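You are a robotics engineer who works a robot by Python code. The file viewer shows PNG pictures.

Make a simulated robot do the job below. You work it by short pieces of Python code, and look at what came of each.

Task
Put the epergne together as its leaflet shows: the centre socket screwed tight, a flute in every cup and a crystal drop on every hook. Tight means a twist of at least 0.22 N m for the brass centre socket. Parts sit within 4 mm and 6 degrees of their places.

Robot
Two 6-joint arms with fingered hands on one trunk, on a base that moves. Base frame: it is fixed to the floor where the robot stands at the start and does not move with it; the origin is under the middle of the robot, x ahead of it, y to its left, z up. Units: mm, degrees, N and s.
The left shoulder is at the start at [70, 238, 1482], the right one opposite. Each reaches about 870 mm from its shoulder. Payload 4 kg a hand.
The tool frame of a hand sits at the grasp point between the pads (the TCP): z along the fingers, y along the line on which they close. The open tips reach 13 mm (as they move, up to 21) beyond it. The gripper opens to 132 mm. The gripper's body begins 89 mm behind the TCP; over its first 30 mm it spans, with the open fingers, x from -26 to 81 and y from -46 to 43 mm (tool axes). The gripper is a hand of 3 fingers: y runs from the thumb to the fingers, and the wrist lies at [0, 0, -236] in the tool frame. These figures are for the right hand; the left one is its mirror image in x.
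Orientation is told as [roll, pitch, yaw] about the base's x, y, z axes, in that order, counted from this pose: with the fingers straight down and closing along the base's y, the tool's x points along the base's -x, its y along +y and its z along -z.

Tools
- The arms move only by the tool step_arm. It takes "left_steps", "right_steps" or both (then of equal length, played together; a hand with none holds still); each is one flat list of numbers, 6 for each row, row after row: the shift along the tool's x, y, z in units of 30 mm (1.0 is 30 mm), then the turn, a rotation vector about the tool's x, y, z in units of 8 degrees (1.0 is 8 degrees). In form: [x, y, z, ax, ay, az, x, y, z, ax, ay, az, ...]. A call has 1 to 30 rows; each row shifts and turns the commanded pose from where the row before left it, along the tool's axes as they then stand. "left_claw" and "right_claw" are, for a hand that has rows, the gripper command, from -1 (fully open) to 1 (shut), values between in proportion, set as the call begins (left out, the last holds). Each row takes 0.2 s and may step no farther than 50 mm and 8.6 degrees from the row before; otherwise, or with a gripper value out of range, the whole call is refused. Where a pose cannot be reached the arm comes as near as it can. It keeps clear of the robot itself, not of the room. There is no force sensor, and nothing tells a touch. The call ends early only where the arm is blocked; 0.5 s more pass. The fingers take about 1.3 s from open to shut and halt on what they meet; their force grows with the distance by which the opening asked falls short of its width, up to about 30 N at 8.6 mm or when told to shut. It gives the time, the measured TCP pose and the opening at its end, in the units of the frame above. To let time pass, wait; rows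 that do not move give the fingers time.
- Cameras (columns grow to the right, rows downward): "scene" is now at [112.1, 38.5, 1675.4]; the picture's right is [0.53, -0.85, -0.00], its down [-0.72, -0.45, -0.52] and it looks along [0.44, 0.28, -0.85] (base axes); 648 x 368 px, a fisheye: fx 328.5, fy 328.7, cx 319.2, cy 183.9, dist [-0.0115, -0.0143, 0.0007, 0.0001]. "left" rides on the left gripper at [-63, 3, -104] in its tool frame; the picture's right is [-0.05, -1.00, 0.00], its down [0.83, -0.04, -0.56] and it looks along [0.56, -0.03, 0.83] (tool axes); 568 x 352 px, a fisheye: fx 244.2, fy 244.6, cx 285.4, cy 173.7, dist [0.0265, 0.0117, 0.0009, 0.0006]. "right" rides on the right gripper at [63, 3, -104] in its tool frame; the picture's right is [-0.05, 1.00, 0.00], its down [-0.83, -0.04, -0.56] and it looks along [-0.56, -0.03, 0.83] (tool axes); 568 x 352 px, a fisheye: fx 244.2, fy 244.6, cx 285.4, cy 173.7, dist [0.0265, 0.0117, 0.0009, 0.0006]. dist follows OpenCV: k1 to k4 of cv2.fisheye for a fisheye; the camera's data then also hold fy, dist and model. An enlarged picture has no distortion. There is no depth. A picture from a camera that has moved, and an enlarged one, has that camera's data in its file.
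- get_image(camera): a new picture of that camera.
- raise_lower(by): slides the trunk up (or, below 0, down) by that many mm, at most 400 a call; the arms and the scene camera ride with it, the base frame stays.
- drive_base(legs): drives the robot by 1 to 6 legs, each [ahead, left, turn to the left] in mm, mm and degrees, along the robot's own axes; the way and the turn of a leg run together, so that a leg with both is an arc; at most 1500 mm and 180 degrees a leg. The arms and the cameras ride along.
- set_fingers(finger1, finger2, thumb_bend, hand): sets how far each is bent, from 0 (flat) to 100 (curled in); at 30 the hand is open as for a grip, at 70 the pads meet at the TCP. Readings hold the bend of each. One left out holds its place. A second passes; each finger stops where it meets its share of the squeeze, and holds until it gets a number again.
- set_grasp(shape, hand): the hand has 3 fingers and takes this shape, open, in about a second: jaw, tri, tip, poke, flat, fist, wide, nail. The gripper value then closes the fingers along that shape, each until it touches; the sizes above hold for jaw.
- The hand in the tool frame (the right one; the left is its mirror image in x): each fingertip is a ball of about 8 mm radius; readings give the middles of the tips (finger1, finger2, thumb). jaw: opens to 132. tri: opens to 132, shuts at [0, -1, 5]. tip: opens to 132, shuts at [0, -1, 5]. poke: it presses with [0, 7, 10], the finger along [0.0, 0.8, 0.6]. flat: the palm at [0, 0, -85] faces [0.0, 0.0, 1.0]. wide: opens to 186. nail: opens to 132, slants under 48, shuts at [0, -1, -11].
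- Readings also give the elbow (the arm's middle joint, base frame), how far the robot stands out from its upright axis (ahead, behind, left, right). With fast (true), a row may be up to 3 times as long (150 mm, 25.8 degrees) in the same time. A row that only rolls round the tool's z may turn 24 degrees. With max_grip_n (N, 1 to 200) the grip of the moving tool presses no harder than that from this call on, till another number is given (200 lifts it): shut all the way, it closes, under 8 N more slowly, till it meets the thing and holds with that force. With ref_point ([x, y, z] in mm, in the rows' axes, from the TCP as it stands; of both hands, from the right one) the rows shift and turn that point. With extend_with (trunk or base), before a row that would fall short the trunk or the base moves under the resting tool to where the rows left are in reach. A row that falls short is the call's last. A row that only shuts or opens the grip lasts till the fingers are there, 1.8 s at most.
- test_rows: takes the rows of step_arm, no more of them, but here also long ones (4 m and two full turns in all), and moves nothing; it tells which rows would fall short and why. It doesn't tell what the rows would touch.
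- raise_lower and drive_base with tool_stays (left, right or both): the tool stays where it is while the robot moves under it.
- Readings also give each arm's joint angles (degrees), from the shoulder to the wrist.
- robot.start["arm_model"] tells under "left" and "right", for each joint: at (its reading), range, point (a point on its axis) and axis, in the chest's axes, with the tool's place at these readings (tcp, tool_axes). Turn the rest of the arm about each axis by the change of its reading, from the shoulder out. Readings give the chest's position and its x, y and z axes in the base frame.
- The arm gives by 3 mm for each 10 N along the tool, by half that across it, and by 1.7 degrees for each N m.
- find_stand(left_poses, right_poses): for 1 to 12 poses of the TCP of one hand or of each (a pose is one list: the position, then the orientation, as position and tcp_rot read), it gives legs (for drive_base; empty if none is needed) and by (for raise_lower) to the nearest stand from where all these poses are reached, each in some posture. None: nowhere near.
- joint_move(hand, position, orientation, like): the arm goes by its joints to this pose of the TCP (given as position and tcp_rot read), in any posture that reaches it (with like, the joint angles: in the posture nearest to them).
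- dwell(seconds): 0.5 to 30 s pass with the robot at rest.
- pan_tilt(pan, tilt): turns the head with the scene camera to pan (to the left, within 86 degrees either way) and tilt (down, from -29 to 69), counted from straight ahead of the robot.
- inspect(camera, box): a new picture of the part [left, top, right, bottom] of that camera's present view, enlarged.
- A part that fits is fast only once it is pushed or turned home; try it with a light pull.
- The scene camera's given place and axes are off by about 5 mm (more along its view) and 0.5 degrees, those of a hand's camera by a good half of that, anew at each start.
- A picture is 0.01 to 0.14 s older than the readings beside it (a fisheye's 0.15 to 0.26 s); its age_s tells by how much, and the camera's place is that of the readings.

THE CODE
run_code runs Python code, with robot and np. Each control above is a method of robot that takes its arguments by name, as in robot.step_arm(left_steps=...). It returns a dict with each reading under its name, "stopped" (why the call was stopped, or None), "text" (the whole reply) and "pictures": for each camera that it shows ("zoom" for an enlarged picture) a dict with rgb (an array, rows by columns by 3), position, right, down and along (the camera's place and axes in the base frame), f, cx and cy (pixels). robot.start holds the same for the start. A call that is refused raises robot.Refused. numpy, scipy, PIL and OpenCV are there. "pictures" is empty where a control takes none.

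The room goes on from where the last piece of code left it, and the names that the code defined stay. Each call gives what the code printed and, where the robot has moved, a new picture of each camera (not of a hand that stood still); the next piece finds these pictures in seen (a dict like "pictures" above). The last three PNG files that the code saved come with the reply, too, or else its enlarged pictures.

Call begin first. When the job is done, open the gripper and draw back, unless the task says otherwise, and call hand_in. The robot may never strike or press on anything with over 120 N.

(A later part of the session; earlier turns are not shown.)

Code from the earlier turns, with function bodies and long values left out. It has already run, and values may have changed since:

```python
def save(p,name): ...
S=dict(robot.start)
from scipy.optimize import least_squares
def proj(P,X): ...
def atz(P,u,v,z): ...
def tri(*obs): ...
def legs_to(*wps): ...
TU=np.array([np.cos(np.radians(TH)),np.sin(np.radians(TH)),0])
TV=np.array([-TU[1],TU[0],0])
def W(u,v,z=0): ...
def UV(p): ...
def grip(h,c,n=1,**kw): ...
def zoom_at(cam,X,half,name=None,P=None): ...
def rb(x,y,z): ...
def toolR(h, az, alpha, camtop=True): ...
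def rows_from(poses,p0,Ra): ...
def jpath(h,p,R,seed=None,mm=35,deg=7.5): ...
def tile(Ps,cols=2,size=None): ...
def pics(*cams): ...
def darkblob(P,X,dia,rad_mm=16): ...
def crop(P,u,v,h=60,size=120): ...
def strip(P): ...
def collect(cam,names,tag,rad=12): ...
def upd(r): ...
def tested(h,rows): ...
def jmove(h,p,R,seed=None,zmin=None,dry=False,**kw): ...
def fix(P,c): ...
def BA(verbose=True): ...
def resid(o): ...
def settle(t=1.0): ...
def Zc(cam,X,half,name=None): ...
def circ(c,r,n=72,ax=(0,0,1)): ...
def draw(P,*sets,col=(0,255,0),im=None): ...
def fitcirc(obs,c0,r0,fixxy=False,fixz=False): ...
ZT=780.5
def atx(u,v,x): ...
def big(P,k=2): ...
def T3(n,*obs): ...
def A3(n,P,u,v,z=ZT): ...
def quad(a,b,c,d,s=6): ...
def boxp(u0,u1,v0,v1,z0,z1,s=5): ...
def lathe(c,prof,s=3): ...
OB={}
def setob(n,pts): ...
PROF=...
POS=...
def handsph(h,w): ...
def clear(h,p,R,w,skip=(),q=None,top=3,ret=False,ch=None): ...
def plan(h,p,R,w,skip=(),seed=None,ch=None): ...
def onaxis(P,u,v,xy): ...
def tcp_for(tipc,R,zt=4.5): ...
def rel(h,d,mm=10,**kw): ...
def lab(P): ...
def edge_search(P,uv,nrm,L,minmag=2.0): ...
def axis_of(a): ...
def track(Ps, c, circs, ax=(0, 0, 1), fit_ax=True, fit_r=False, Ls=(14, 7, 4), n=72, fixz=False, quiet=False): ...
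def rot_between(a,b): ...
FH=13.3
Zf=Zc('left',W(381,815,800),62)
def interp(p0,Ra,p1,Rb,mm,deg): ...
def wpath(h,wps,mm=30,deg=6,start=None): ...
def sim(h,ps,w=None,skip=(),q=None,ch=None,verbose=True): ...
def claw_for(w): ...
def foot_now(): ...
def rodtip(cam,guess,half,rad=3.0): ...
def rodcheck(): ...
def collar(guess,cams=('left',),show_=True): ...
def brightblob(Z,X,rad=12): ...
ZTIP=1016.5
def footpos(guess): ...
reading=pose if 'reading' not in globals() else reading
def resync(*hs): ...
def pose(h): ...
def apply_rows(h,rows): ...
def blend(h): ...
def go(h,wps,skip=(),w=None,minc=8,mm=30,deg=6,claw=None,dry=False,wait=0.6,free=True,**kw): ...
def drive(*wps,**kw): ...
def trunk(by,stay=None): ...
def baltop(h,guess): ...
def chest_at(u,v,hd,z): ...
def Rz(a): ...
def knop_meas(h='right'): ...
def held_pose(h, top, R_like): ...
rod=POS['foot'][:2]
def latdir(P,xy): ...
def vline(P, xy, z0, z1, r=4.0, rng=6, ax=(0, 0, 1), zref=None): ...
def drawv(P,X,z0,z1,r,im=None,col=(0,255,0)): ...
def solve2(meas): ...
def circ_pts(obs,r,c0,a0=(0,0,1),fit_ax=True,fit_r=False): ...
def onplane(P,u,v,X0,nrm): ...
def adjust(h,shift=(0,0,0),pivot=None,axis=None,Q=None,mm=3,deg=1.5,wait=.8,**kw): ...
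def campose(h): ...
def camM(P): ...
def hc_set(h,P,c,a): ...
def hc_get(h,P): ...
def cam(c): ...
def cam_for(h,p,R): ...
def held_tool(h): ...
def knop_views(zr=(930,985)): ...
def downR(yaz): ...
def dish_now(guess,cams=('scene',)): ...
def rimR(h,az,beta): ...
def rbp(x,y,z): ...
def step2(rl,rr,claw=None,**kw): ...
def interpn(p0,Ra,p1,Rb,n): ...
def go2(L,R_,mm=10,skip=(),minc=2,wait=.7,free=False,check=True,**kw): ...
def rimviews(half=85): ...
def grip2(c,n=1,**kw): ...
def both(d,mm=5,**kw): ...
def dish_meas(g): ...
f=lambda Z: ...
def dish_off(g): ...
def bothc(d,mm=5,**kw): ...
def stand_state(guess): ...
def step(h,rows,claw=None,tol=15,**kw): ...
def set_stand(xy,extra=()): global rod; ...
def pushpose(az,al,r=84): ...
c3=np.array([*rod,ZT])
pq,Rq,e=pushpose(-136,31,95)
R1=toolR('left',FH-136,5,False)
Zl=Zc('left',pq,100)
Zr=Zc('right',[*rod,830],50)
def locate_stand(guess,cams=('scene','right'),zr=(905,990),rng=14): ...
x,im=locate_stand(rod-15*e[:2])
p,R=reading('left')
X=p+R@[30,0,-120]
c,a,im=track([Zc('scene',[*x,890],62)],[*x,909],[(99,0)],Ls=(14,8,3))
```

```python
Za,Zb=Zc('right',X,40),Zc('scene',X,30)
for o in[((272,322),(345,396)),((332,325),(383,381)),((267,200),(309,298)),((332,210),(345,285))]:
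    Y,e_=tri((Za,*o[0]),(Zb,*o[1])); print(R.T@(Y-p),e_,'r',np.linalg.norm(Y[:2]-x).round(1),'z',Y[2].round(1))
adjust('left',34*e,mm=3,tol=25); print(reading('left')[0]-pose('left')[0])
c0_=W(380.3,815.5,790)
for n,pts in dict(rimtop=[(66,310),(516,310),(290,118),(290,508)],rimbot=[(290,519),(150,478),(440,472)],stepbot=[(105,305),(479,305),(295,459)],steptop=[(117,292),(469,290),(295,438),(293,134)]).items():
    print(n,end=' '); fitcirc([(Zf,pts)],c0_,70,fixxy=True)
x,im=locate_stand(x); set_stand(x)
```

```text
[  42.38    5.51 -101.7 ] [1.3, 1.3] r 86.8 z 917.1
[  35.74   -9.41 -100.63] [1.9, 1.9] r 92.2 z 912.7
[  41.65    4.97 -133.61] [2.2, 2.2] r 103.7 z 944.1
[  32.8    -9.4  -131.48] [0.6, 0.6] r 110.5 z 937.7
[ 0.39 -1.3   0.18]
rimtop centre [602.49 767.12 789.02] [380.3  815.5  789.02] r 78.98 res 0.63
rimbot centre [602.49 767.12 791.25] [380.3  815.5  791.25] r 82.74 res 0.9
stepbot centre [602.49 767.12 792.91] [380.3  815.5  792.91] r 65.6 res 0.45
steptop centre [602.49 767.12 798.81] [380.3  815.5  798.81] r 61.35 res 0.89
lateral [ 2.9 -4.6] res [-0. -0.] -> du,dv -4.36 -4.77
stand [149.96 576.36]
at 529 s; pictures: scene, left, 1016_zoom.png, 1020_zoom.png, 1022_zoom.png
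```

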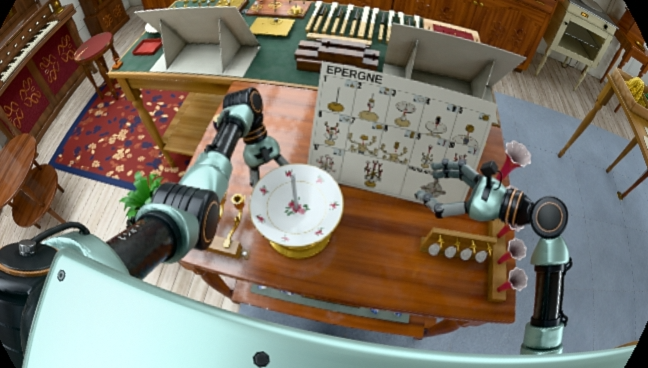

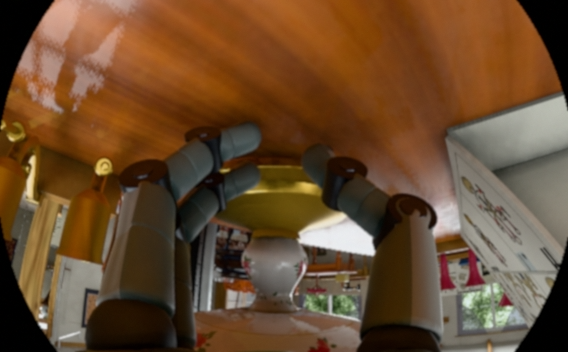

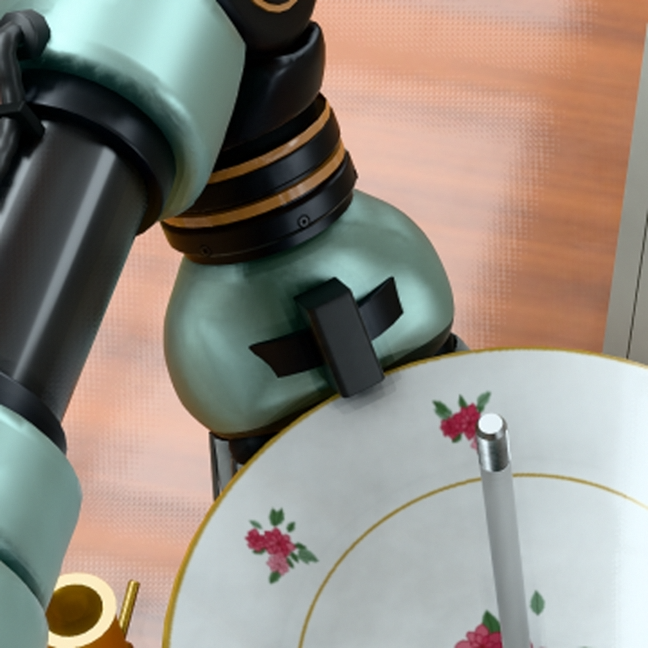

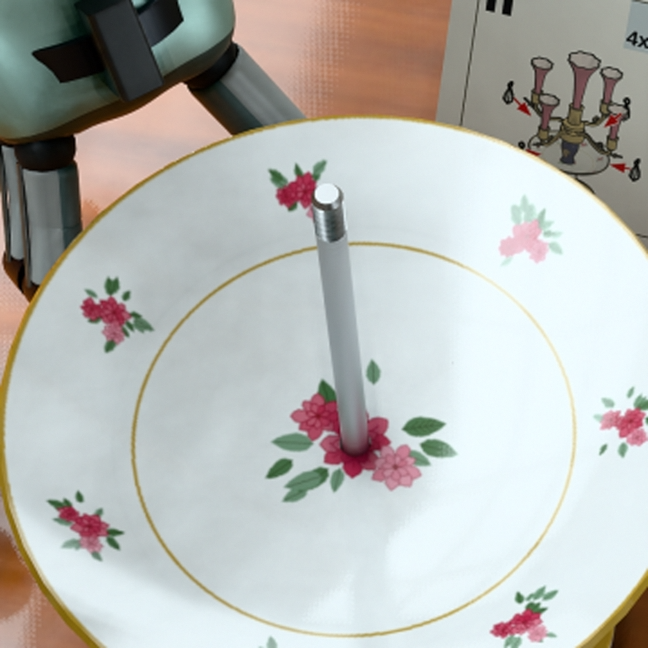

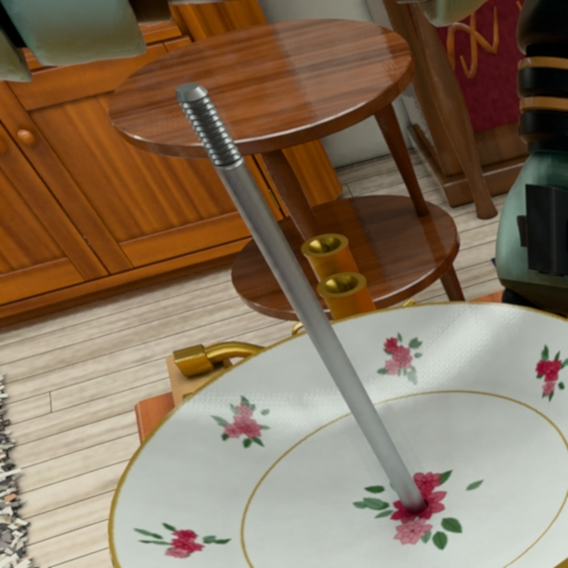

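```python
_hs=handsph
def handsph(h,w):
    A,nm=_hs(h,w); sg=1 if h=='left' else -1
    return np.vstack([A,[[sg*32,-2,z,9] for z in(-107,-117,-127)]]),nm+['bracket']*3
PROF['foot']=[(80,0),(80,7),(65.6,12),(61,18),(22,32),(22,40),(4,40),(4,237),(0,237)]; set_stand(rod)
def pushpose(az,al,r):
    Rq=toolR('left',FH+az,al,False); e=-np.array([*(Rq[:2,2]/np.linalg.norm(Rq[:2,2])),0])
    return np.array([*rod,ZT+8.2])+r*e-Rq@[-12,3.5,4.5],Rq,e
pq,Rq,e=pushpose(-120,46,98); print(Rq[2]); blend('left')
for s in (0,10,70): plan('left',pq-s*e,Rq,0,skip=['table']+(['foot','dish','knop'] if s>20 else []))
p,R=pose('left')
go('left',[(p+[0,0,12],None),(pq+[0,0,10],Rq)],claw=1,w=5,deg=3,minc=5,max_grip_n=200)
go('left',[(pq,Rq)],skip=['table'],mm=2.5,minc=3,free=False); print(S['left_fingertips'])
save(Zc('left',pq,70),'a.png')
```

```text
[ 0.72  0.   -0.69]
ik 0.0 [  33.42   12.53    0.     41.61   46.08 -105.91  141.08] [(6.1, 'arm0', 'fbase'), (6.3, 'foot', 'ttip'), (40.5, 'dish', 'bracket')]
ik 0.0 [  31.36   11.91    0.     45.23   46.45 -106.48  142.84] [(-0.6, 'foot', 'ftip'), (12.8, 'arm0', 'fbase'), (30.7, 'dish', 'bracket')]
ik 0.0 [  22.07    7.39    0.     60.94   46.11 -108.15  150.65] [(19.5, 'arm0', 'cam'), (62.1, 'arm1', 'cam'), (74.5, 'leaflet', 'tbase')]
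sim left: n=9 ikerr 0.0 dq 3 qend [  32.   13.   45.   47. -108.  143.] j1min 6.0 [(5.8, 'arm0', 'fbase'), (9.5, 'table', 'ftip'), (12.4, 'foot', 'ftip')]
left at [199.74 655.43 812.7 ] err [0.2 0.4 2.2] 0.1 w 0.0
sim left: n=5 ikerr 0.0 dq 3 qend [  33.   13.   42.   46. -106.  141.] j1min 13.0 [(6.1, 'arm0', 'fbase'), (6.3, 'foot', 'ttip'), (39.8, 'dish', 'bracket')]
left at [198.06 655.72 802.3 ] err [-1.5  0.3  1.8] 0.1 w 0.0
[[-11.4, 2.0, 3.9], [11.8, 0.8, 3.9], [0.1, 0.3, 0.6]]
at 534 s; pictures: scene, left, a.png
```

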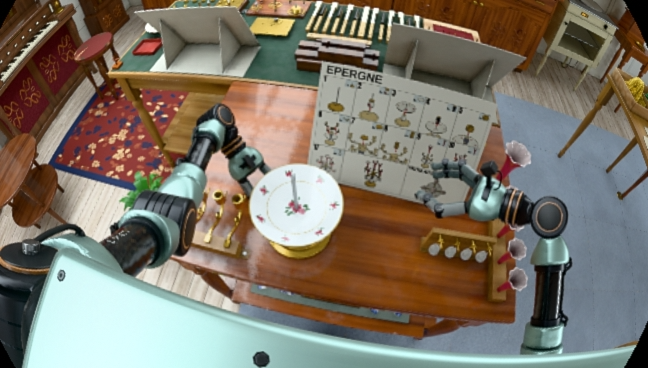

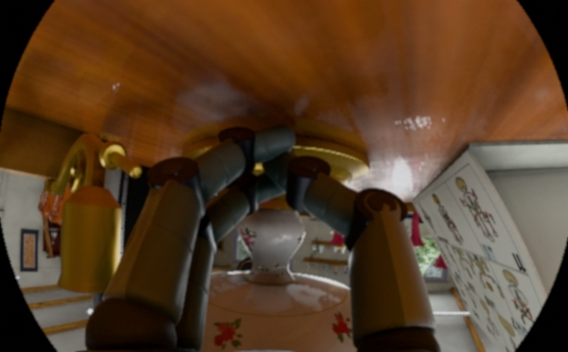

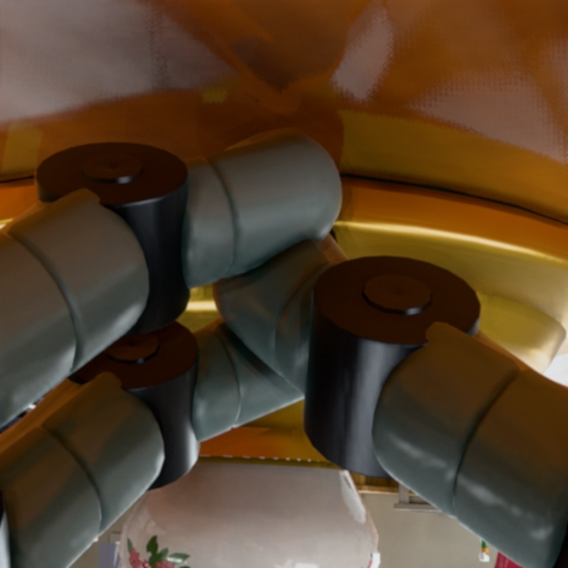

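```python
adjust('left',[0,0,-2],wait=.3); p,R=pose('left')
go('left',[(p-45*e,None)],skip=['foot','dish','knop','table'],mm=2,free=False,tol=25,minc=3); print(S['left_fingertips'])
x,im=locate_stand(rod-25*e[:2]); save(tile(im+[Zc('left',pose('left')[0],70)],3,480),'a.png')
```

```text
Traceback (most recent call last):
  File "code104", line 2, in <module>
    adjust('left',[0,0,-2],wait=.3); p,R=pose('left')
    ~~~~~~^^^^^^^^^^^^^^^^^^^^^^^^^
  File "code70", line 5, in adjust
    if wait: settle(wait)
             ~~~~~~^^^^^^
  File "code24", line 4, in settle
    def settle(t=1.0): upd(robot.dwell(seconds=t))
                           ~~~~~~~~~~~^^^^^^^^^^^
Refused: 0.3 is not a number from 0.5 to 30
at 537 s; pictures: scene
```

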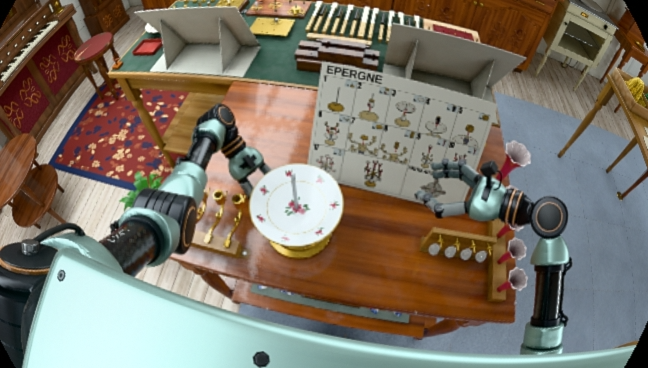

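```python
def settle(t=1.0): upd(robot.dwell(seconds=max(t,.5)))
p,R=pose('left')
go('left',[(p-45*e,None)],skip=['foot','dish','knop','table'],mm=2,free=False,tol=25,minc=3); print(S['left_fingertips'])
x,im=locate_stand(rod-25*e[:2]); save(tile(im+[Zc('left',pose('left')[0],70)],3,480),'a.png')
```

```text
sim left: n=23 ikerr 0.0 dq 2 qend [  26.    9.   54.   46. -107.  147.] j1min 9.0 [(6.6, 'arm0', 'fbase'), (41.8, 'arm1', 'palm'), (63.6, 'leaflet', 'tbase')]
left at [181.74 624.95 807.8 ] err [2.6 9.7 9.3] 0.9 w 0.0
[[-11.5, -8.0, -1.5], [11.8, -1.5, 2.7], [-0.4, 7.5, -2.8]]
lateral [-7.65 13.4 ] res [ 0. -0.] -> du,dv 12.15 11.7
stand [149.61 566.41]
at 545 s; pictures: scene, left, a.png
```

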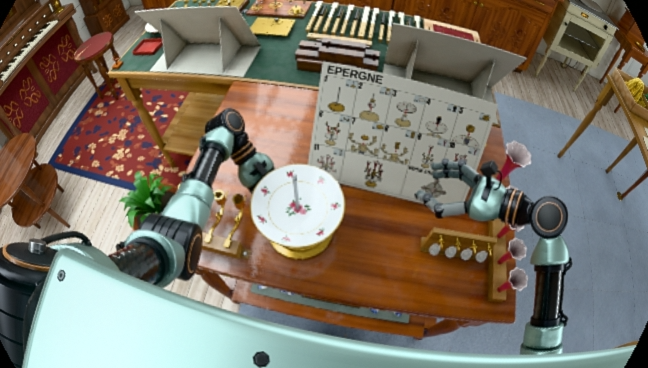

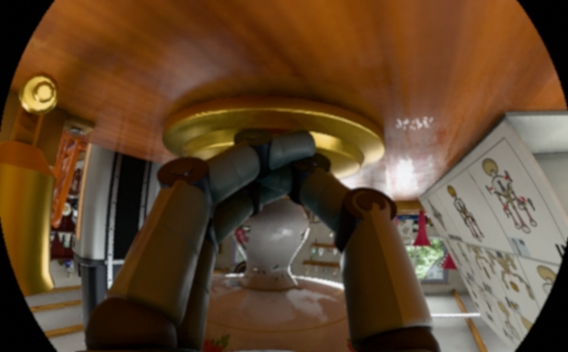

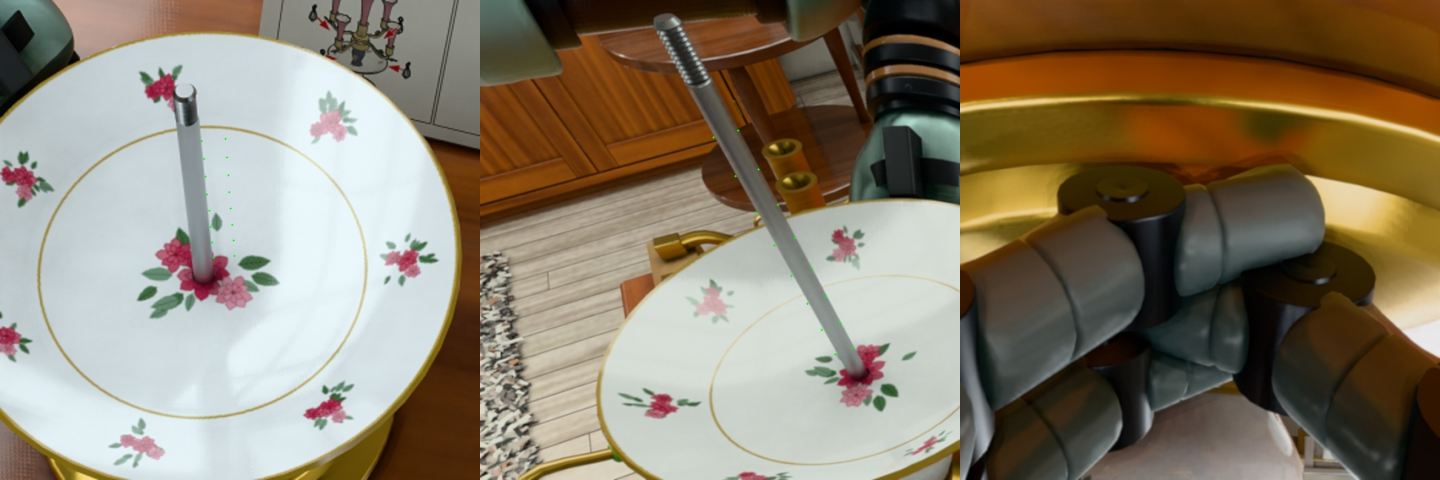

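```python
adjust('left',50*e+[0,0,6],mm=3,tol=25); print(reading('left')[0]-pose('left')[0]); blend('left')
x,im=locate_stand(W(148,572)[:2],rng=8); set_stand(x)
p,R=pose('left'); c3=np.array([*rod,ZT]); e2=np.cos(np.radians(44))*TU+np.sin(np.radians(44))*TV
go('left',[(p+[0,0,15]+10*TU,None),(c3+160*e2+[0,0,70],toolR('left',FH-136,12,False))],deg=4,minc=4)
save(tile(im,2),'a.png')
Rb=toolR('left',FH+5,56); plan('left',tcp_for(POS['bal']+[0,0,46],Rb),Rb,60,skip=['bal'],seed=[14,25,0,78,25,-38,90])
```

```text
[ 0.27 -0.57  1.84]
lateral [-2.5   2.65] res [-0. -0.] -> du,dv 2.38 3.51
stand [150.38 575.51]
sim left: n=11 ikerr 0.0 dq 4 qend [  32.    5.   68.   13. -108.  134.] j1min 5.0 [(14.6, 'arm0', 'fbase'), (18.9, 'table', 'ftip'), (26.2, 'foot', 'ftip')]
left at [265.68 686.18 850.6 ] err [ 0.3 -0.4  0.1] 0.2 w 0.0
ik 0.0 [ 12.6   22.14   0.    67.79  27.78 -26.09  82.93] [(27.4, 'table', 'ftip'), (44.3, 'arm3', 'wrist'), (44.8, 'arm2', 'wrist')]
at 554 s; pictures: scene, left, a.png
```

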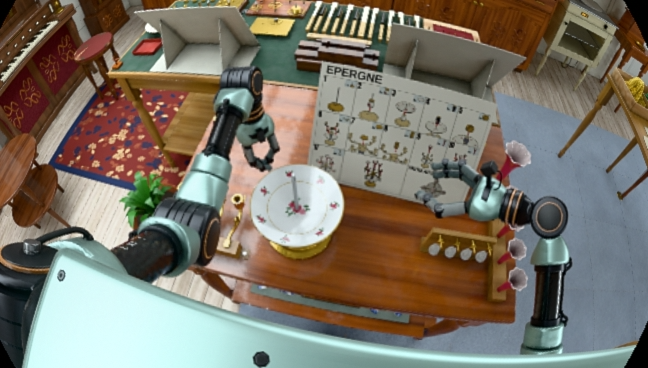

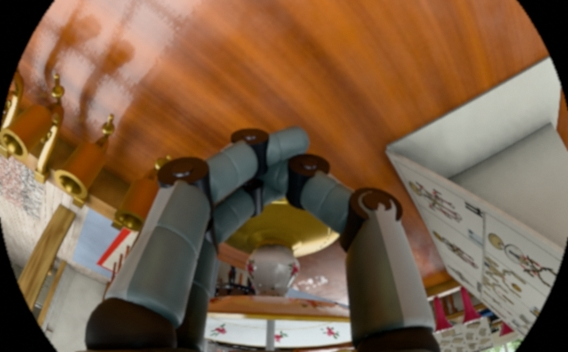

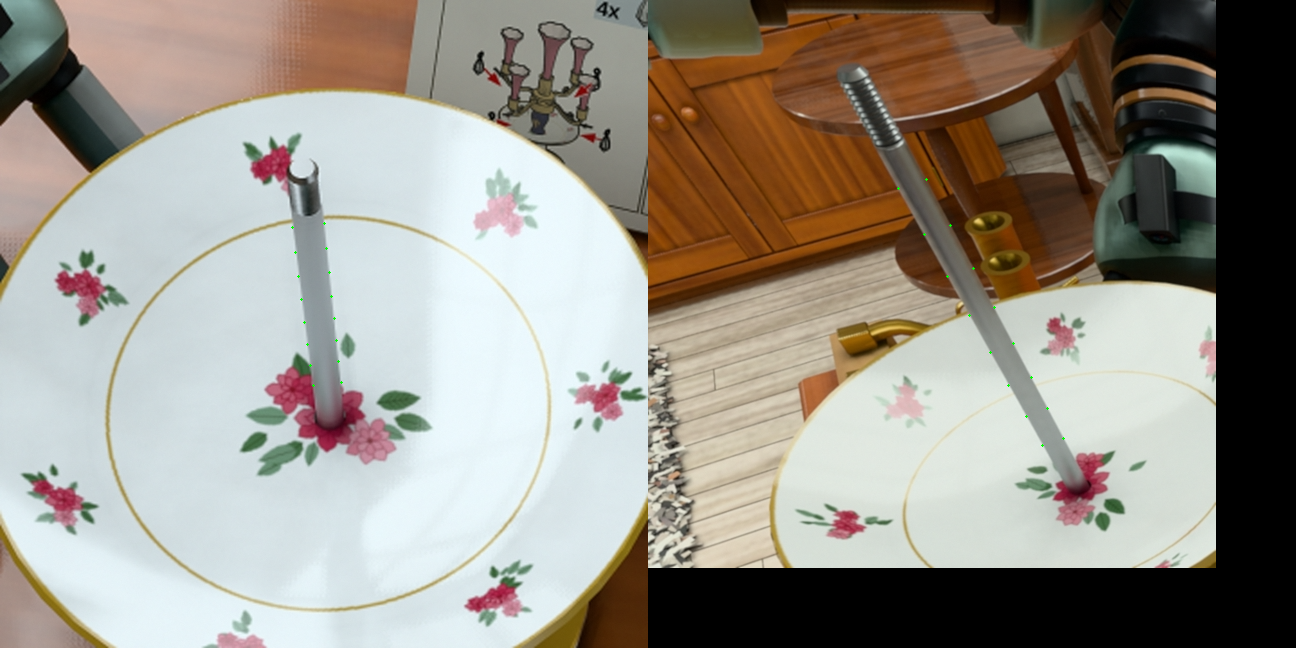

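```python
g=tcp_for(POS['bal']+[0,0,46],Rb)
go('left',[(W(280,740,900),toolR('left',FH+44,0))],deg=5)
go('left',[(W(310,840,910),toolR('left',FH+15,30)),(g+[0,0,60]-25*Rb[:,2],Rb)],claw=claw_for(64),w=64,deg=5)
def track2(P,g,a0,r,Ls=(30,14,7,4),hole=True):
    c,a,im=track([P],g,[(r,0)],a0,Ls=Ls,quiet=True,fit_ax=False)
    c,a,im=track([P],c,[(r,0),(4.6,0)] if hole else [(r,0)],a,Ls=(8,5,3)); return c,a,im[0]
Z=Zc('left',POS['bal']+[0,0,75],40); c,a,im=track2(Z,POS['bal']+[0,0,75],[0,0,1],14); save(im,'a.png')
```

```text
sim left: n=3 ikerr 0.0 dq 4 qend [  29.    9.   81.    8. -110.  133.] j1min 5.0 [(62.7, 'dish', 'fmid'), (69.9, 'arm0', 'fmid'), (71.4, 'table', 'ftip')]
left at [280.61 738.45 902.  ] err [ 0.9 -1.4  2. ] 0.4 w 0.0
sim left: n=15 ikerr 0.0 dq 7 qend [  6.  29.  87.  23. -38.  96.] j1min 9.0 [(40.3, 'bal', 'ftip'), (78.3, 'arm1', 'ftip'), (88.6, 'arm0', 'ftip')]
left at [364.58 870.27 903.1 ] err [-1.   1.   0.1] 0.4 w 63.7
c [388.68 870.1  858.34] tilt u,v [-2.39  0.1 ] r [14.   4.6] inl 86 / 115
at 563 s; pictures: scene, left, a.png
```

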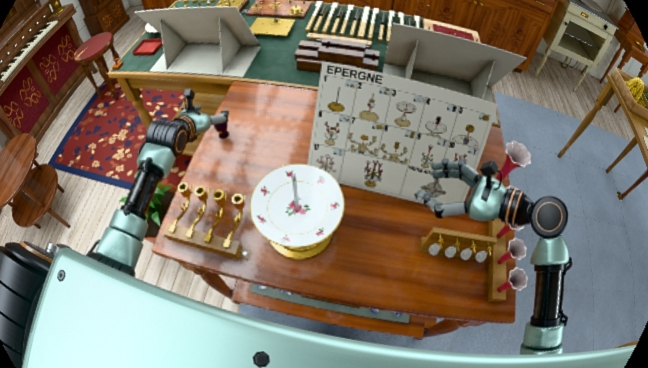

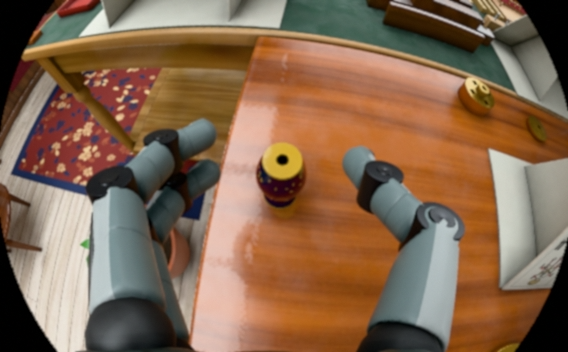

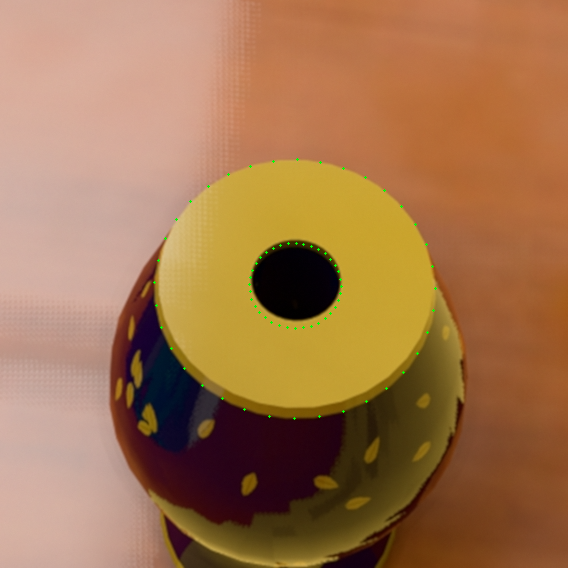

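```python
def track(Ps,c,circs,ax=(0,0,1),fit_ax=True,fit_r=False,Ls=(14,7,4),n=72,fixz=False,quiet=False,minmag=1.5):
    circs=[tuple(k)+(0,)*(3-len(k)) for k in circs]
    ax=np.array(ax,float); x=np.r_[c,ax[:2]/ax[2],[k[0] for k in circs]]; x0=x.copy()
    def pts(x,P,i):
        a=axis_of(x[3:5]); _,o,th=circs[i]; cc=x[:3]+a*o; X=circ(cc,x[5+i],n,a)
        if th: X=X-a*th*(((X-cc)*(P['position']-X)).sum(1)>0)[:,None]
        return X
    for L in Ls:
        E=[]
        for P in Ps:
            for i in range(len(circs)):
                uv=proj(P,pts(x,P,i)); u0=proj(P,circ(x[:3]+axis_of(x[3:5])*circs[i][1],x[5+i],n,axis_of(x[3:5])))
                t=np.roll(u0,-1,0)-np.roll(u0,1,0); t/=np.linalg.norm(t,axis=1)[:,None]; nr=np.c_[t[:,1],-t[:,0]]
                e,ok=edge_search(P,uv,nr,L,minmag); E.append((P,i,e,nr,ok))
        def f(y):
            r=[((proj(P,pts(y,P,i))-e)*nr).sum(1)[ok] for P,i,e,nr,ok in E]
            return np.r_[np.concatenate(r),(y[3:5]-x0[3:5])*(1e-2 if fit_ax else 1e5),(y[5:]-x0[5:])*(1e-2 if fit_r else 1e3),(y[2]-x0[2])*(1e3 if fixz else 1e-3)]
        def fl(y):
            r=f(y); k=3+len(circs); r[:-k]=np.sign(r[:-k])*np.sqrt(np.log1p(r[:-k]**2)); return r
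        s=least_squares(fl,x,x_scale=np.r_[1,1,1,.03,.03,np.ones(len(circs))]); x=s.x
    a=axis_of(x[3:5]); res=f(x)[:-3-len(circs)]
    if not quiet: print('c',UV(x[:3]),'tilt u,v',np.degrees([np.arcsin(a@TU),np.arcsin(a@TV)]),'r',x[5:],'inl',(np.abs(res)<1.5).sum(),'/',len(res))
    return x[:3],a,[draw(P,*[pts(x,P,i)[::2] for i in range(len(circs))]) for P in Ps]
for th in(1.2,1.6,2.0): track([Z],c,[(14,0,th),(4.6,0)],Ls=(10,5,3))
BALC=[(14,0,1.6),(4.6,0)]
c,a,im=track([Z],c,BALC,Ls=(10,5,3),fit_ax=False,fixz=False); POS['bal']=np.array([*onaxis(Z,*proj(Z,c),c)[:2],ZT]); 
cb=atz(Z,*proj(Z,c),ZT+75.3); print(UV(cb)); g=tcp_for([*cb[:2],ZT+46.5],Rb)
go('left',[(g+[0,0,12]-8*Rb[:,2],Rb,12)],skip=['bal'],w=64); go('left',[(g,Rb,5)],skip=['bal'],w=64)
def held_circ(h,g,a0,circs,half=45,Ls=(30,14,7,4)):
    Z=Zc(h,g,half); c,a,im=track([Z],g,circs[:1],a0,Ls=Ls,quiet=True,fit_ax=False); c,a,im=track([Z],c,circs,a,Ls=(10,5,3)); hc_set(h,Z,c,a); return c,a,im[0]
c,a,i0=held_circ('left',cb,[0,0,1],BALC); print(held_tool('left'))
grip('left',claw_for(44)); grip('left',claw_for(29)); settle(.6)
adjust('left',[0,0,25],mm=5); c,a,i1=held_circ('left',*hc_get('left',cam('left')),BALC); print(held_tool('left'),S['left_fingertips']); del OB['bal']
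save(tile([i0,i1],2),'a.png')
```

```text
c [388.9  870.12 858.5 ] tilt u,v [0.12 0.32] r [14.   4.6] inl 105 / 130
c [389.05 870.14 858.41] tilt u,v [0.95 0.43] r [14.   4.6] inl 103 / 140
c [389.31 870.13 858.04] tilt u,v [1.5  0.28] r [14.   4.6] inl 110 / 144
c [389.35 870.12 857.7 ] tilt u,v [0. 0.] r [14.   4.6] inl 106 / 138
[390.26 870.17 855.8 ]
sim left: n=5 ikerr 0.0 dq 4 qend [ 10.  23.  73.  25. -29.  87.] j1min 23.0 [(44.3, 'table', 'ftip'), (59.9, 'arm2', 'wrist'), (60.0, 'arm3', 'wrist')]
left at [378.88 869.46 846.2 ] err [-1.1 -0.1  0.2] 0.1 w 63.7
sim left: n=4 ikerr 0.0 dq 2 qend [ 13.  22.  68.  27. -26.  83.] j1min 22.0 [(27.8, 'table', 'ftip'), (45.1, 'arm3', 'wrist'), (45.3, 'arm2', 'wrist')]
left at [386.75 870.17 829.6 ] err [0.1 0.4 0.1] 0.1 w 63.7
c [389.15 869.72 856.22] tilt u,v [0.83 0.26] r [14.   4.6] inl 93 / 123
(array([-24.33,   0.18, -11.92]), array([-0.84,  0.  , -0.55]))
left width 43.2 bend [57.0, 57.0, 57.0] tips [[-12.2, 29.5, 4.4], [12.5, 29.0, 5.2], [-0.2, -30.4, 3.4]]
left width 33.5 bend [60.0, 60.0, 60.0] tips [[-12.4, 24.8, 5.1], [11.5, 25.0, 6.0], [-0.3, -25.2, 4.2]]
c [388.95 871.29 880.9 ] tilt u,v [-0.63 -0.08] r [14.   4.6] inl 91 / 123
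(array([-23.74,   0.82, -12.62]), array([-0.82, -0.  , -0.57])) [[-12.4, 24.8, 5.1], [11.5, 25.0, 6.0], [-0.3, -25.2, 4.2]]
at 572 s; pictures: scene, left, a.png
```

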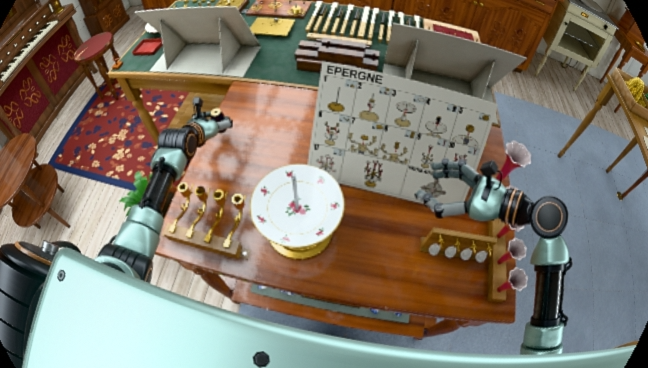

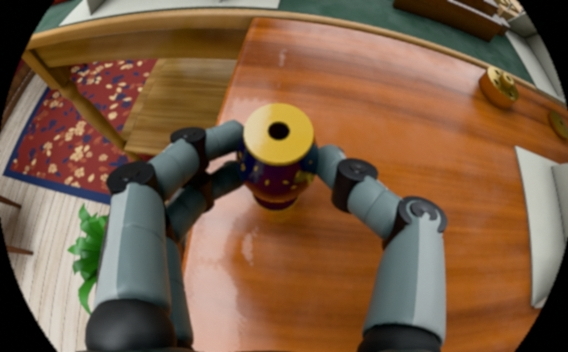

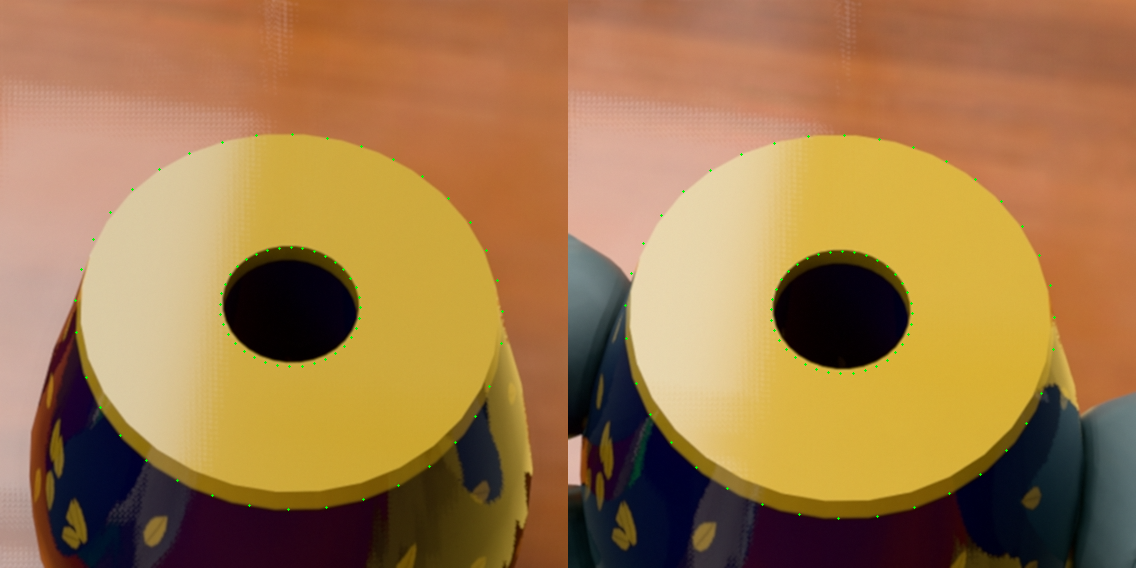

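```python
BALC=[(14,0,1.3),(4.5,0)]
p,R=pose('left'); go('left',[(p+[0,0,100],None)]); trunk(115,'right')
def held_pose(h,top,R_like):
    c,a=held_tool(h); R=rot_between(R_like@a,[0,0,1])@R_like; return np.array(top)-R@c,R
Ro=toolR('right',FH+75,78)
go('right',[(np.array([*rod,965])-160*Ro[:,2],Ro)],claw=claw_for(120),w=120)
pk,Rk=held_pose('left',[*rod,ZTIP+75+14],toolR('left',FH-50,56))
go('left',[(W(260,740,1095),toolR('left',FH-25,56)),(pk+[0,0,20],Rk),(pk,Rk,8)],wait=1)
c,a,im=held_circ('left',*hc_get('left',cam('left')),BALC,Ls=(14,7,4))
Zr=Zc('right',[*rod,ZTIP+35],45); Zs=Zc('scene',[*rod,ZTIP+25],28)
f=lambda Z: draw(Z,circ(c,14,24,a),circ(c-75.3*a,16.5,24,a),circ([*rod,ZTIP+1],3,10))
save(tile([f(Zr),f(Zs)],2),'a.png')
```

```text
sim left: n=4 ikerr 0.0 dq 4 qend [ 11.  30.  90.  24. -46.  97.] j1min 24.0 [(77.8, 'table', 'ftip'), (93.9, 'arm3', 'wrist'), (94.0, 'arm2', 'wrist')]
left at [386.76 871.91 954.6 ] err [-0.3  2.   0.1] 0.1 w 33.2
chest z 1427.2 L [ 385.55  871.58 1068.7 ] R [ 196.1   323.15 1002.3 ]
sim right: n=5 ikerr 0.0 dq 4 qend [-15.   1.  99.  80. -74.  -3.] j1min 1.0 [(93.8, 'dish', 'ftip'), (105.1, 'droprack', 'bracket'), (120.3, 'flute0', 'wrist')]
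right at [ 109.46  423.48 1000.1 ] err [-0.2 -0.9  1.8] 0.1 w 119.0
sim left: n=17 ikerr 0.0 dq 6 qend [-19.  20. 131.  52. -65.  52.] j1min 20.0 [(44.2, 'foot', 'ftip'), (164.1, 'dish', 'ftip'), (177.0, 'knop', 'ftip')]
left at [ 149.16  578.81 1078.6 ] err [ 1.1  1.8 -0.2] 0.4 w 33.1
c [ 151.    575.85 1102.93] tilt u,v [-2.05  1.05] r [14.   4.5] inl 116 / 121
at 584 s; pictures: scene, right, left, a.png
```

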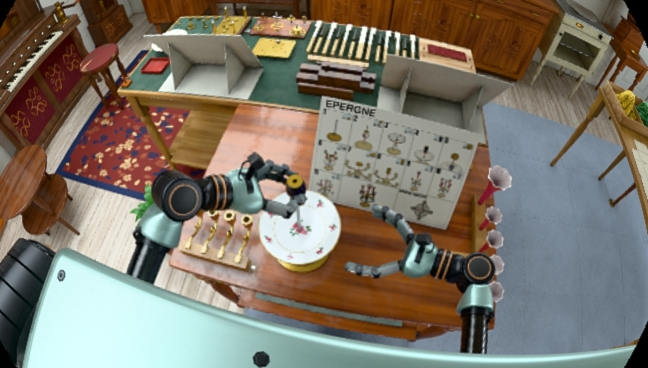

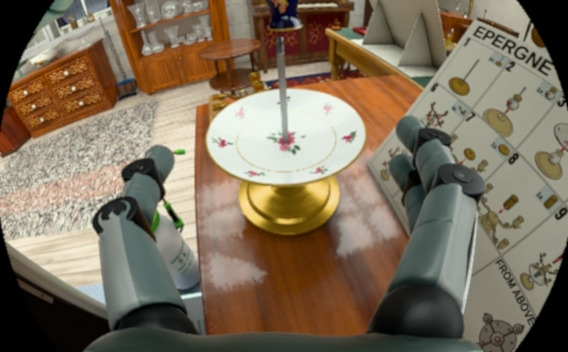

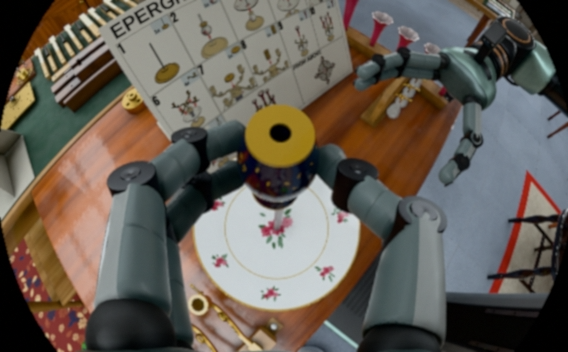

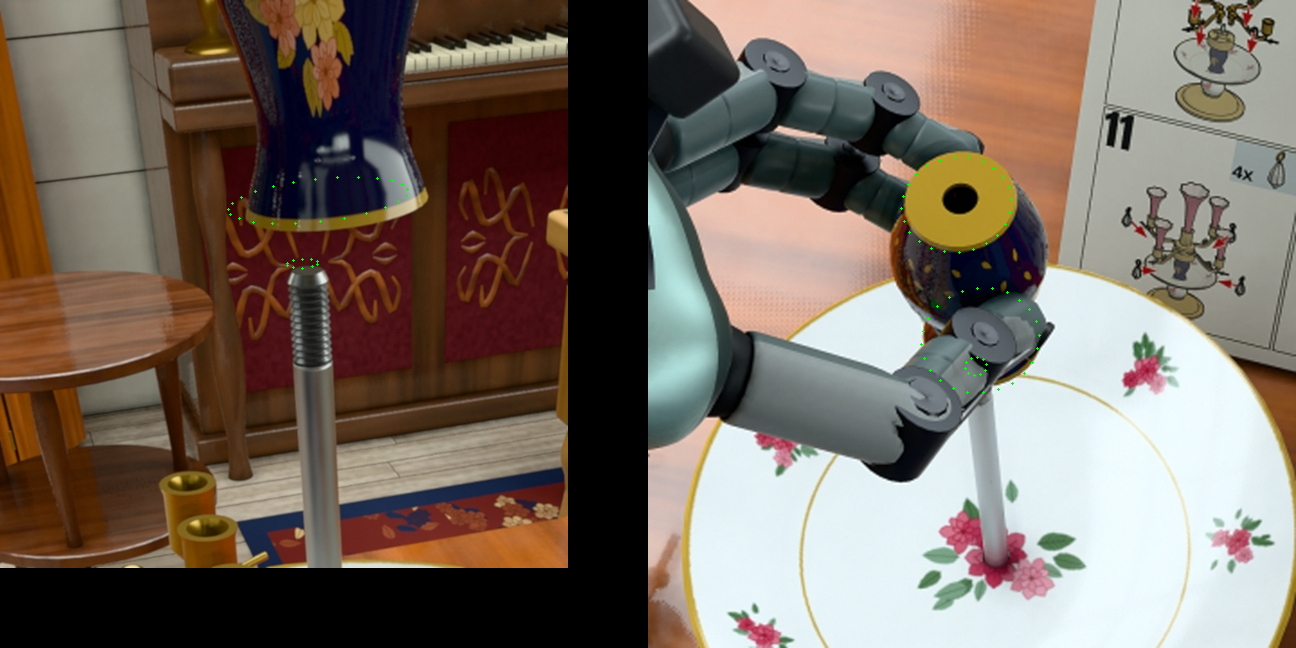

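```python
Ro=toolR('right',FH+75,88); go('right',[(np.array([*rod,1045])-160*Ro[:,2],Ro)],wait=1)
c,a,im=held_circ('left',*hc_get('left',cam('left')),BALC,Ls=(14,7,4))
Zr=Zc('right',[*rod,ZTIP+35],42); Zs=Zc('scene',[*rod,ZTIP+25],28); Zl2=Zc('left',[*rod,920],30)
rr=vline(Zr,rod,985,1000); rs=vline(Zs,rod,905,960); rl=vline(Zl2,rod,890,925)
cs,as_,ims=track([Zs],c,BALC,a,Ls=(10,5,3))
save(tile([drawv(Zr,rr,980,1100,4),drawv(Zs,rs,900,1000,4,ims[0]),drawv(Zl2,rl,890,950,4),im],2),'a.png')
```

```text
sim right: n=2 ikerr 0.0 dq 6 qend [-15.   2. 102.  91. -75.  -3.] j1min 1.0 [(115.2, 'dish', 'ftip'), (118.5, 'droprack', 'wrist'), (122.8, 'flute0', 'wrist')]
right at [ 108.73  421.7  1050.5 ] err [-0.4  0.6 -0.1] 0.3 w 119.0
c [ 150.31  576.53 1104.58] tilt u,v [-1.18 -0.51] r [14.   4.5] inl 99 / 135
c [ 147.02  573.24 1112.29] tilt u,v [-2.6   0.52] r [14.   4.5] inl 143 / 144
Traceback (most recent call last):
  File "code110", line 7, in <module>
    save(tile([drawv(Zr,rr,980,1100,4),drawv(Zs,rs,900,1000,4,ims[0]),drawv(Zl2,rl,890,950,4),im],2),'a.png')
               ~~~~~^^^^^^^^^^^^^^^^^^
  File "code68", line 16, in drawv
    n=latdir(P,X); return draw(P,*[[np.array([X[0],X[1],z])+sg*r*n for z in np.linspace(z0,z1,8)] for sg in(-1,1)],im=im,col=col)
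  File "code68", line 3, in latdir
    d=np.array([xy[0]-P['position'][0],xy[1]-P['position'][1],0]); d/=np.linalg.norm(d); return np.array([d[1],-d[0],0])
                ~~^^^
TypeError: 'NoneType' object is not subscriptable
at 586 s; pictures: scene, right, 1107_zoom.png, 1109_zoom.png, 1111_zoom.png
```

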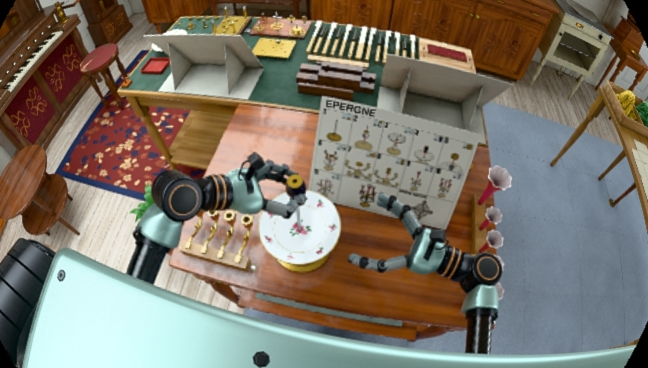

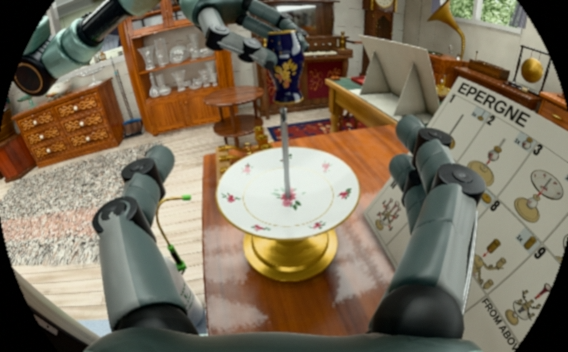

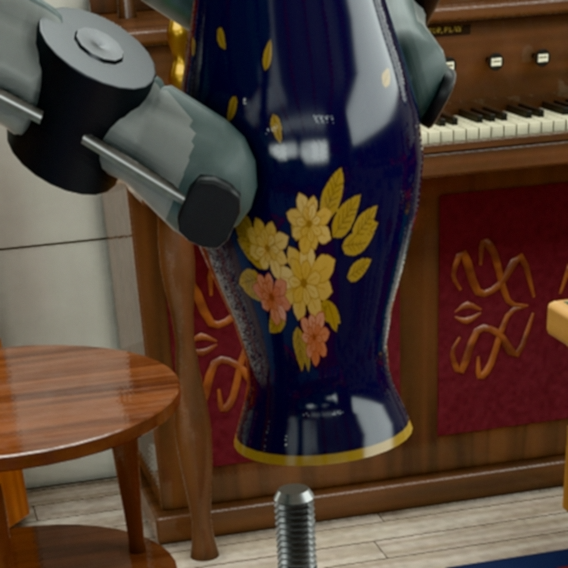

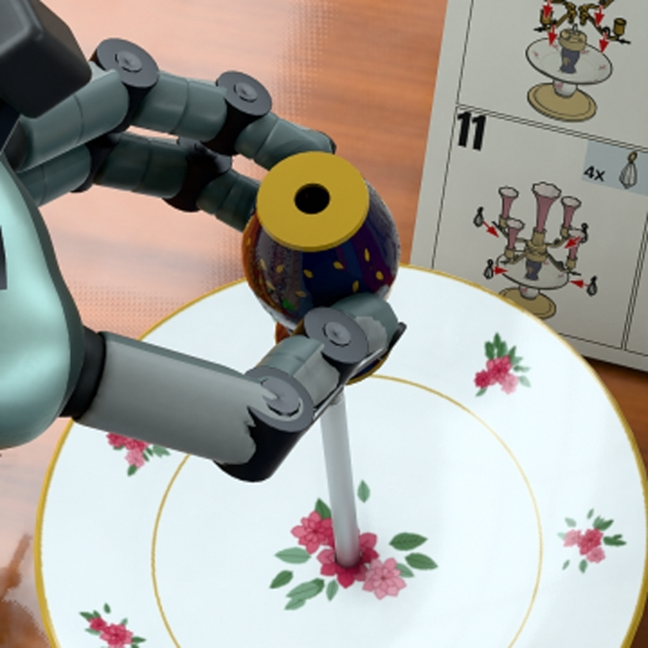

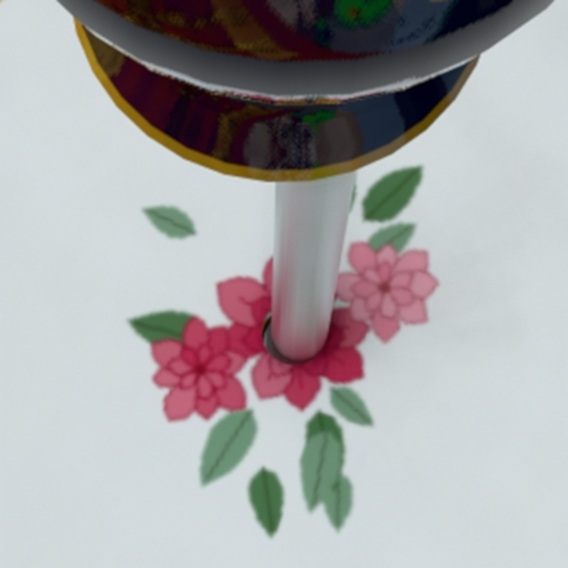

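```python
def ring(P,c,r,a,side=None,th=0,Ls=(40,20,8,4),n=72,fit_r=False):
    # fits only the centre of one ring in one picture; side 'near' uses the arc that faces the camera
    c=np.array(c,float); a=np.array(a,float); v=c-P['position']; v/=np.linalg.norm(v); e1=np.cross(v,[0,0,1]); e1/=np.linalg.norm(e1); e2=np.cross(v,e1)
    X0=circ([0,0,0],1,n,a); near=(X0@(-v))/np.linalg.norm(v-a*(v@a)); keep=np.ones(n,bool) if side is None else (near>0.12 if side=='near' else near<-.12)
    def pts(x): return c+x[0]*e1+x[1]*e2+X0*(r+x[2])-a*th*(near>0)[:,None]
    x=np.zeros(3)
    for L in Ls:
        uv=proj(P,pts(x)); u0=proj(P,c+X0*r); t=np.roll(u0,-1,0)-np.roll(u0,1,0); t/=np.linalg.norm(t,axis=1)[:,None]; nr=np.c_[t[:,1],-t[:,0]]
        e,ok=edge_search(P,uv,nr,L,1.5); ok&=keep
        s=least_squares(lambda y: np.r_[((proj(P,pts(y))-e)*nr).sum(1)[ok],y[2]*(.5 if fit_r else 8)],x,loss='cauchy',f_scale=max(1,L/8)); x=s.x
    return c+x[0]*e1+x[1]*e2,pts(x)[keep],(np.abs(s.fun)<1.5).mean()
Zr=Zc('right',[*rod,1062],42); Zr2=Zc('right',[*rod,995],42); Zl2=Zc('left',[*rod,960],45); Zl=Zc('left',c,45)
rr=vline(Zr2,rod,960,998); rl=vline(Zl2,rod,890,915); rs=vline(Zs,rod,905,960)
save(tile([drawv(Zr,rr,980,1100,4),drawv(Zr2,rr,950,1040,4),drawv(Zl2,rl,890,950,4)],3),'a.png')
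```

```text
at 586 s; pictures: a.png
```

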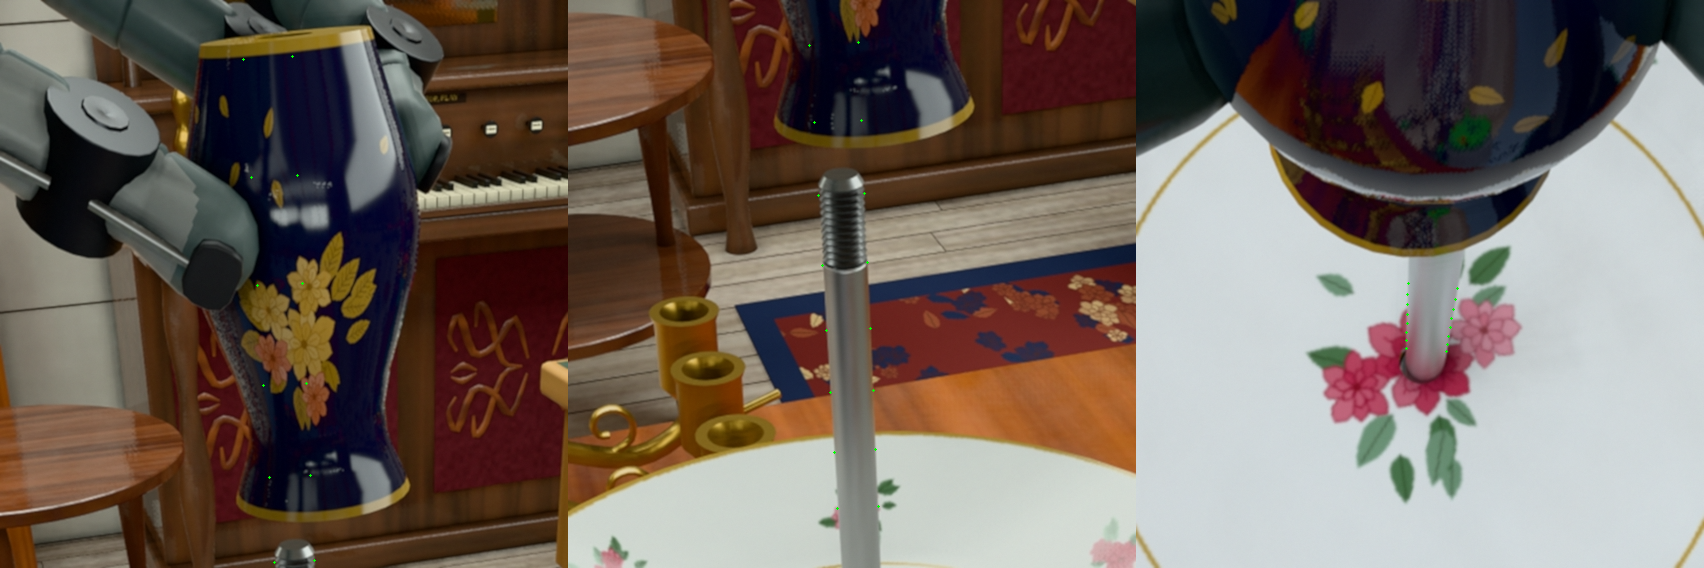

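```python
def latmid(P,pa,pb,ref):
    n=latdir(P,rod); fw=np.array([-n[1],n[0],0]); X0=np.array([*rod,0.]); A=onplane(P,*pa,X0,fw); B=onplane(P,*pb,X0,fw)
    print('  width',np.linalg.norm(A-B).round(1),'z',((A+B)[2]/2).round(1)); return n,((A+B)/2-ref)@n
def lat(P,X,ref): n=latdir(P,rod); return n,(X-ref)@n
cb,_,rbot=circ_pts([(Zl2,[(134,147),(184,218),(274,255),(354,236),(413,175)])],16,c-75*a,a,fit_ax=False); print(UV(cb))
top=solve2([latmid(Zr,(200,50),(373,35),rr),lat(Zl,c,rl),lat(Zs,cs,rs)])
bot=solve2([latmid(Zr,(237,500),(410,487),rr),lat(Zl2,cb,rl)])
ax=top-bot+[0,0,75]; adjust('left',-bot+[0,0,-5],c-75*a,ax)
def balviews():
    c,a,im=held_circ('left',*hc_get('left',cam('left')),BALC,Ls=(14,7,4))
    Zr=Zc('right',[*rod,1057],42); Zr2=Zc('right',[*rod,995],42); Zl2=Zc('left',[*rod,960],45); Zs=Zc('scene',[*rod,ZTIP+25],28)
    rr=vline(Zr2,rod,960,998); rl=vline(Zl2,rod,890,915); rs=vline(Zs,rod,905,960); cs,as_,ims=track([Zs],c,BALC,a,Ls=(10,5,3))
    return c,a,cs,Zr,Zl2,Zs,rr,rl,rs
c,a,cs,Zr,Zl2,Zs,rr,rl,rs=balviews(); save(tile([drawv(Zr,rr,980,1100,4),drawv(Zl2,rl,890,950,4)],2),'a.png')
```

```text
[ 151.77  576.55 1038.1 ]
  width 28.3 z 1102.0
lateral [ 3.15 -2.44  1.19] res [-0. -0.  0.] -> du,dv 3.22 -0.09
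  width 33.8 z 1027.7
lateral [ 6.41 -3.58] res [ 0. -0.] -> du,dv 6.14 -1.88
c [ 148.83  574.63 1099.23] tilt u,v [ 0.66 -0.86] r [14.   4.5] inl 107 / 122
c [ 143.82  572.47 1108.86] tilt u,v [-0.25 -0.7 ] r [14.   4.5] inl 144 / 144
at 587 s; pictures: scene, left, a.png
```

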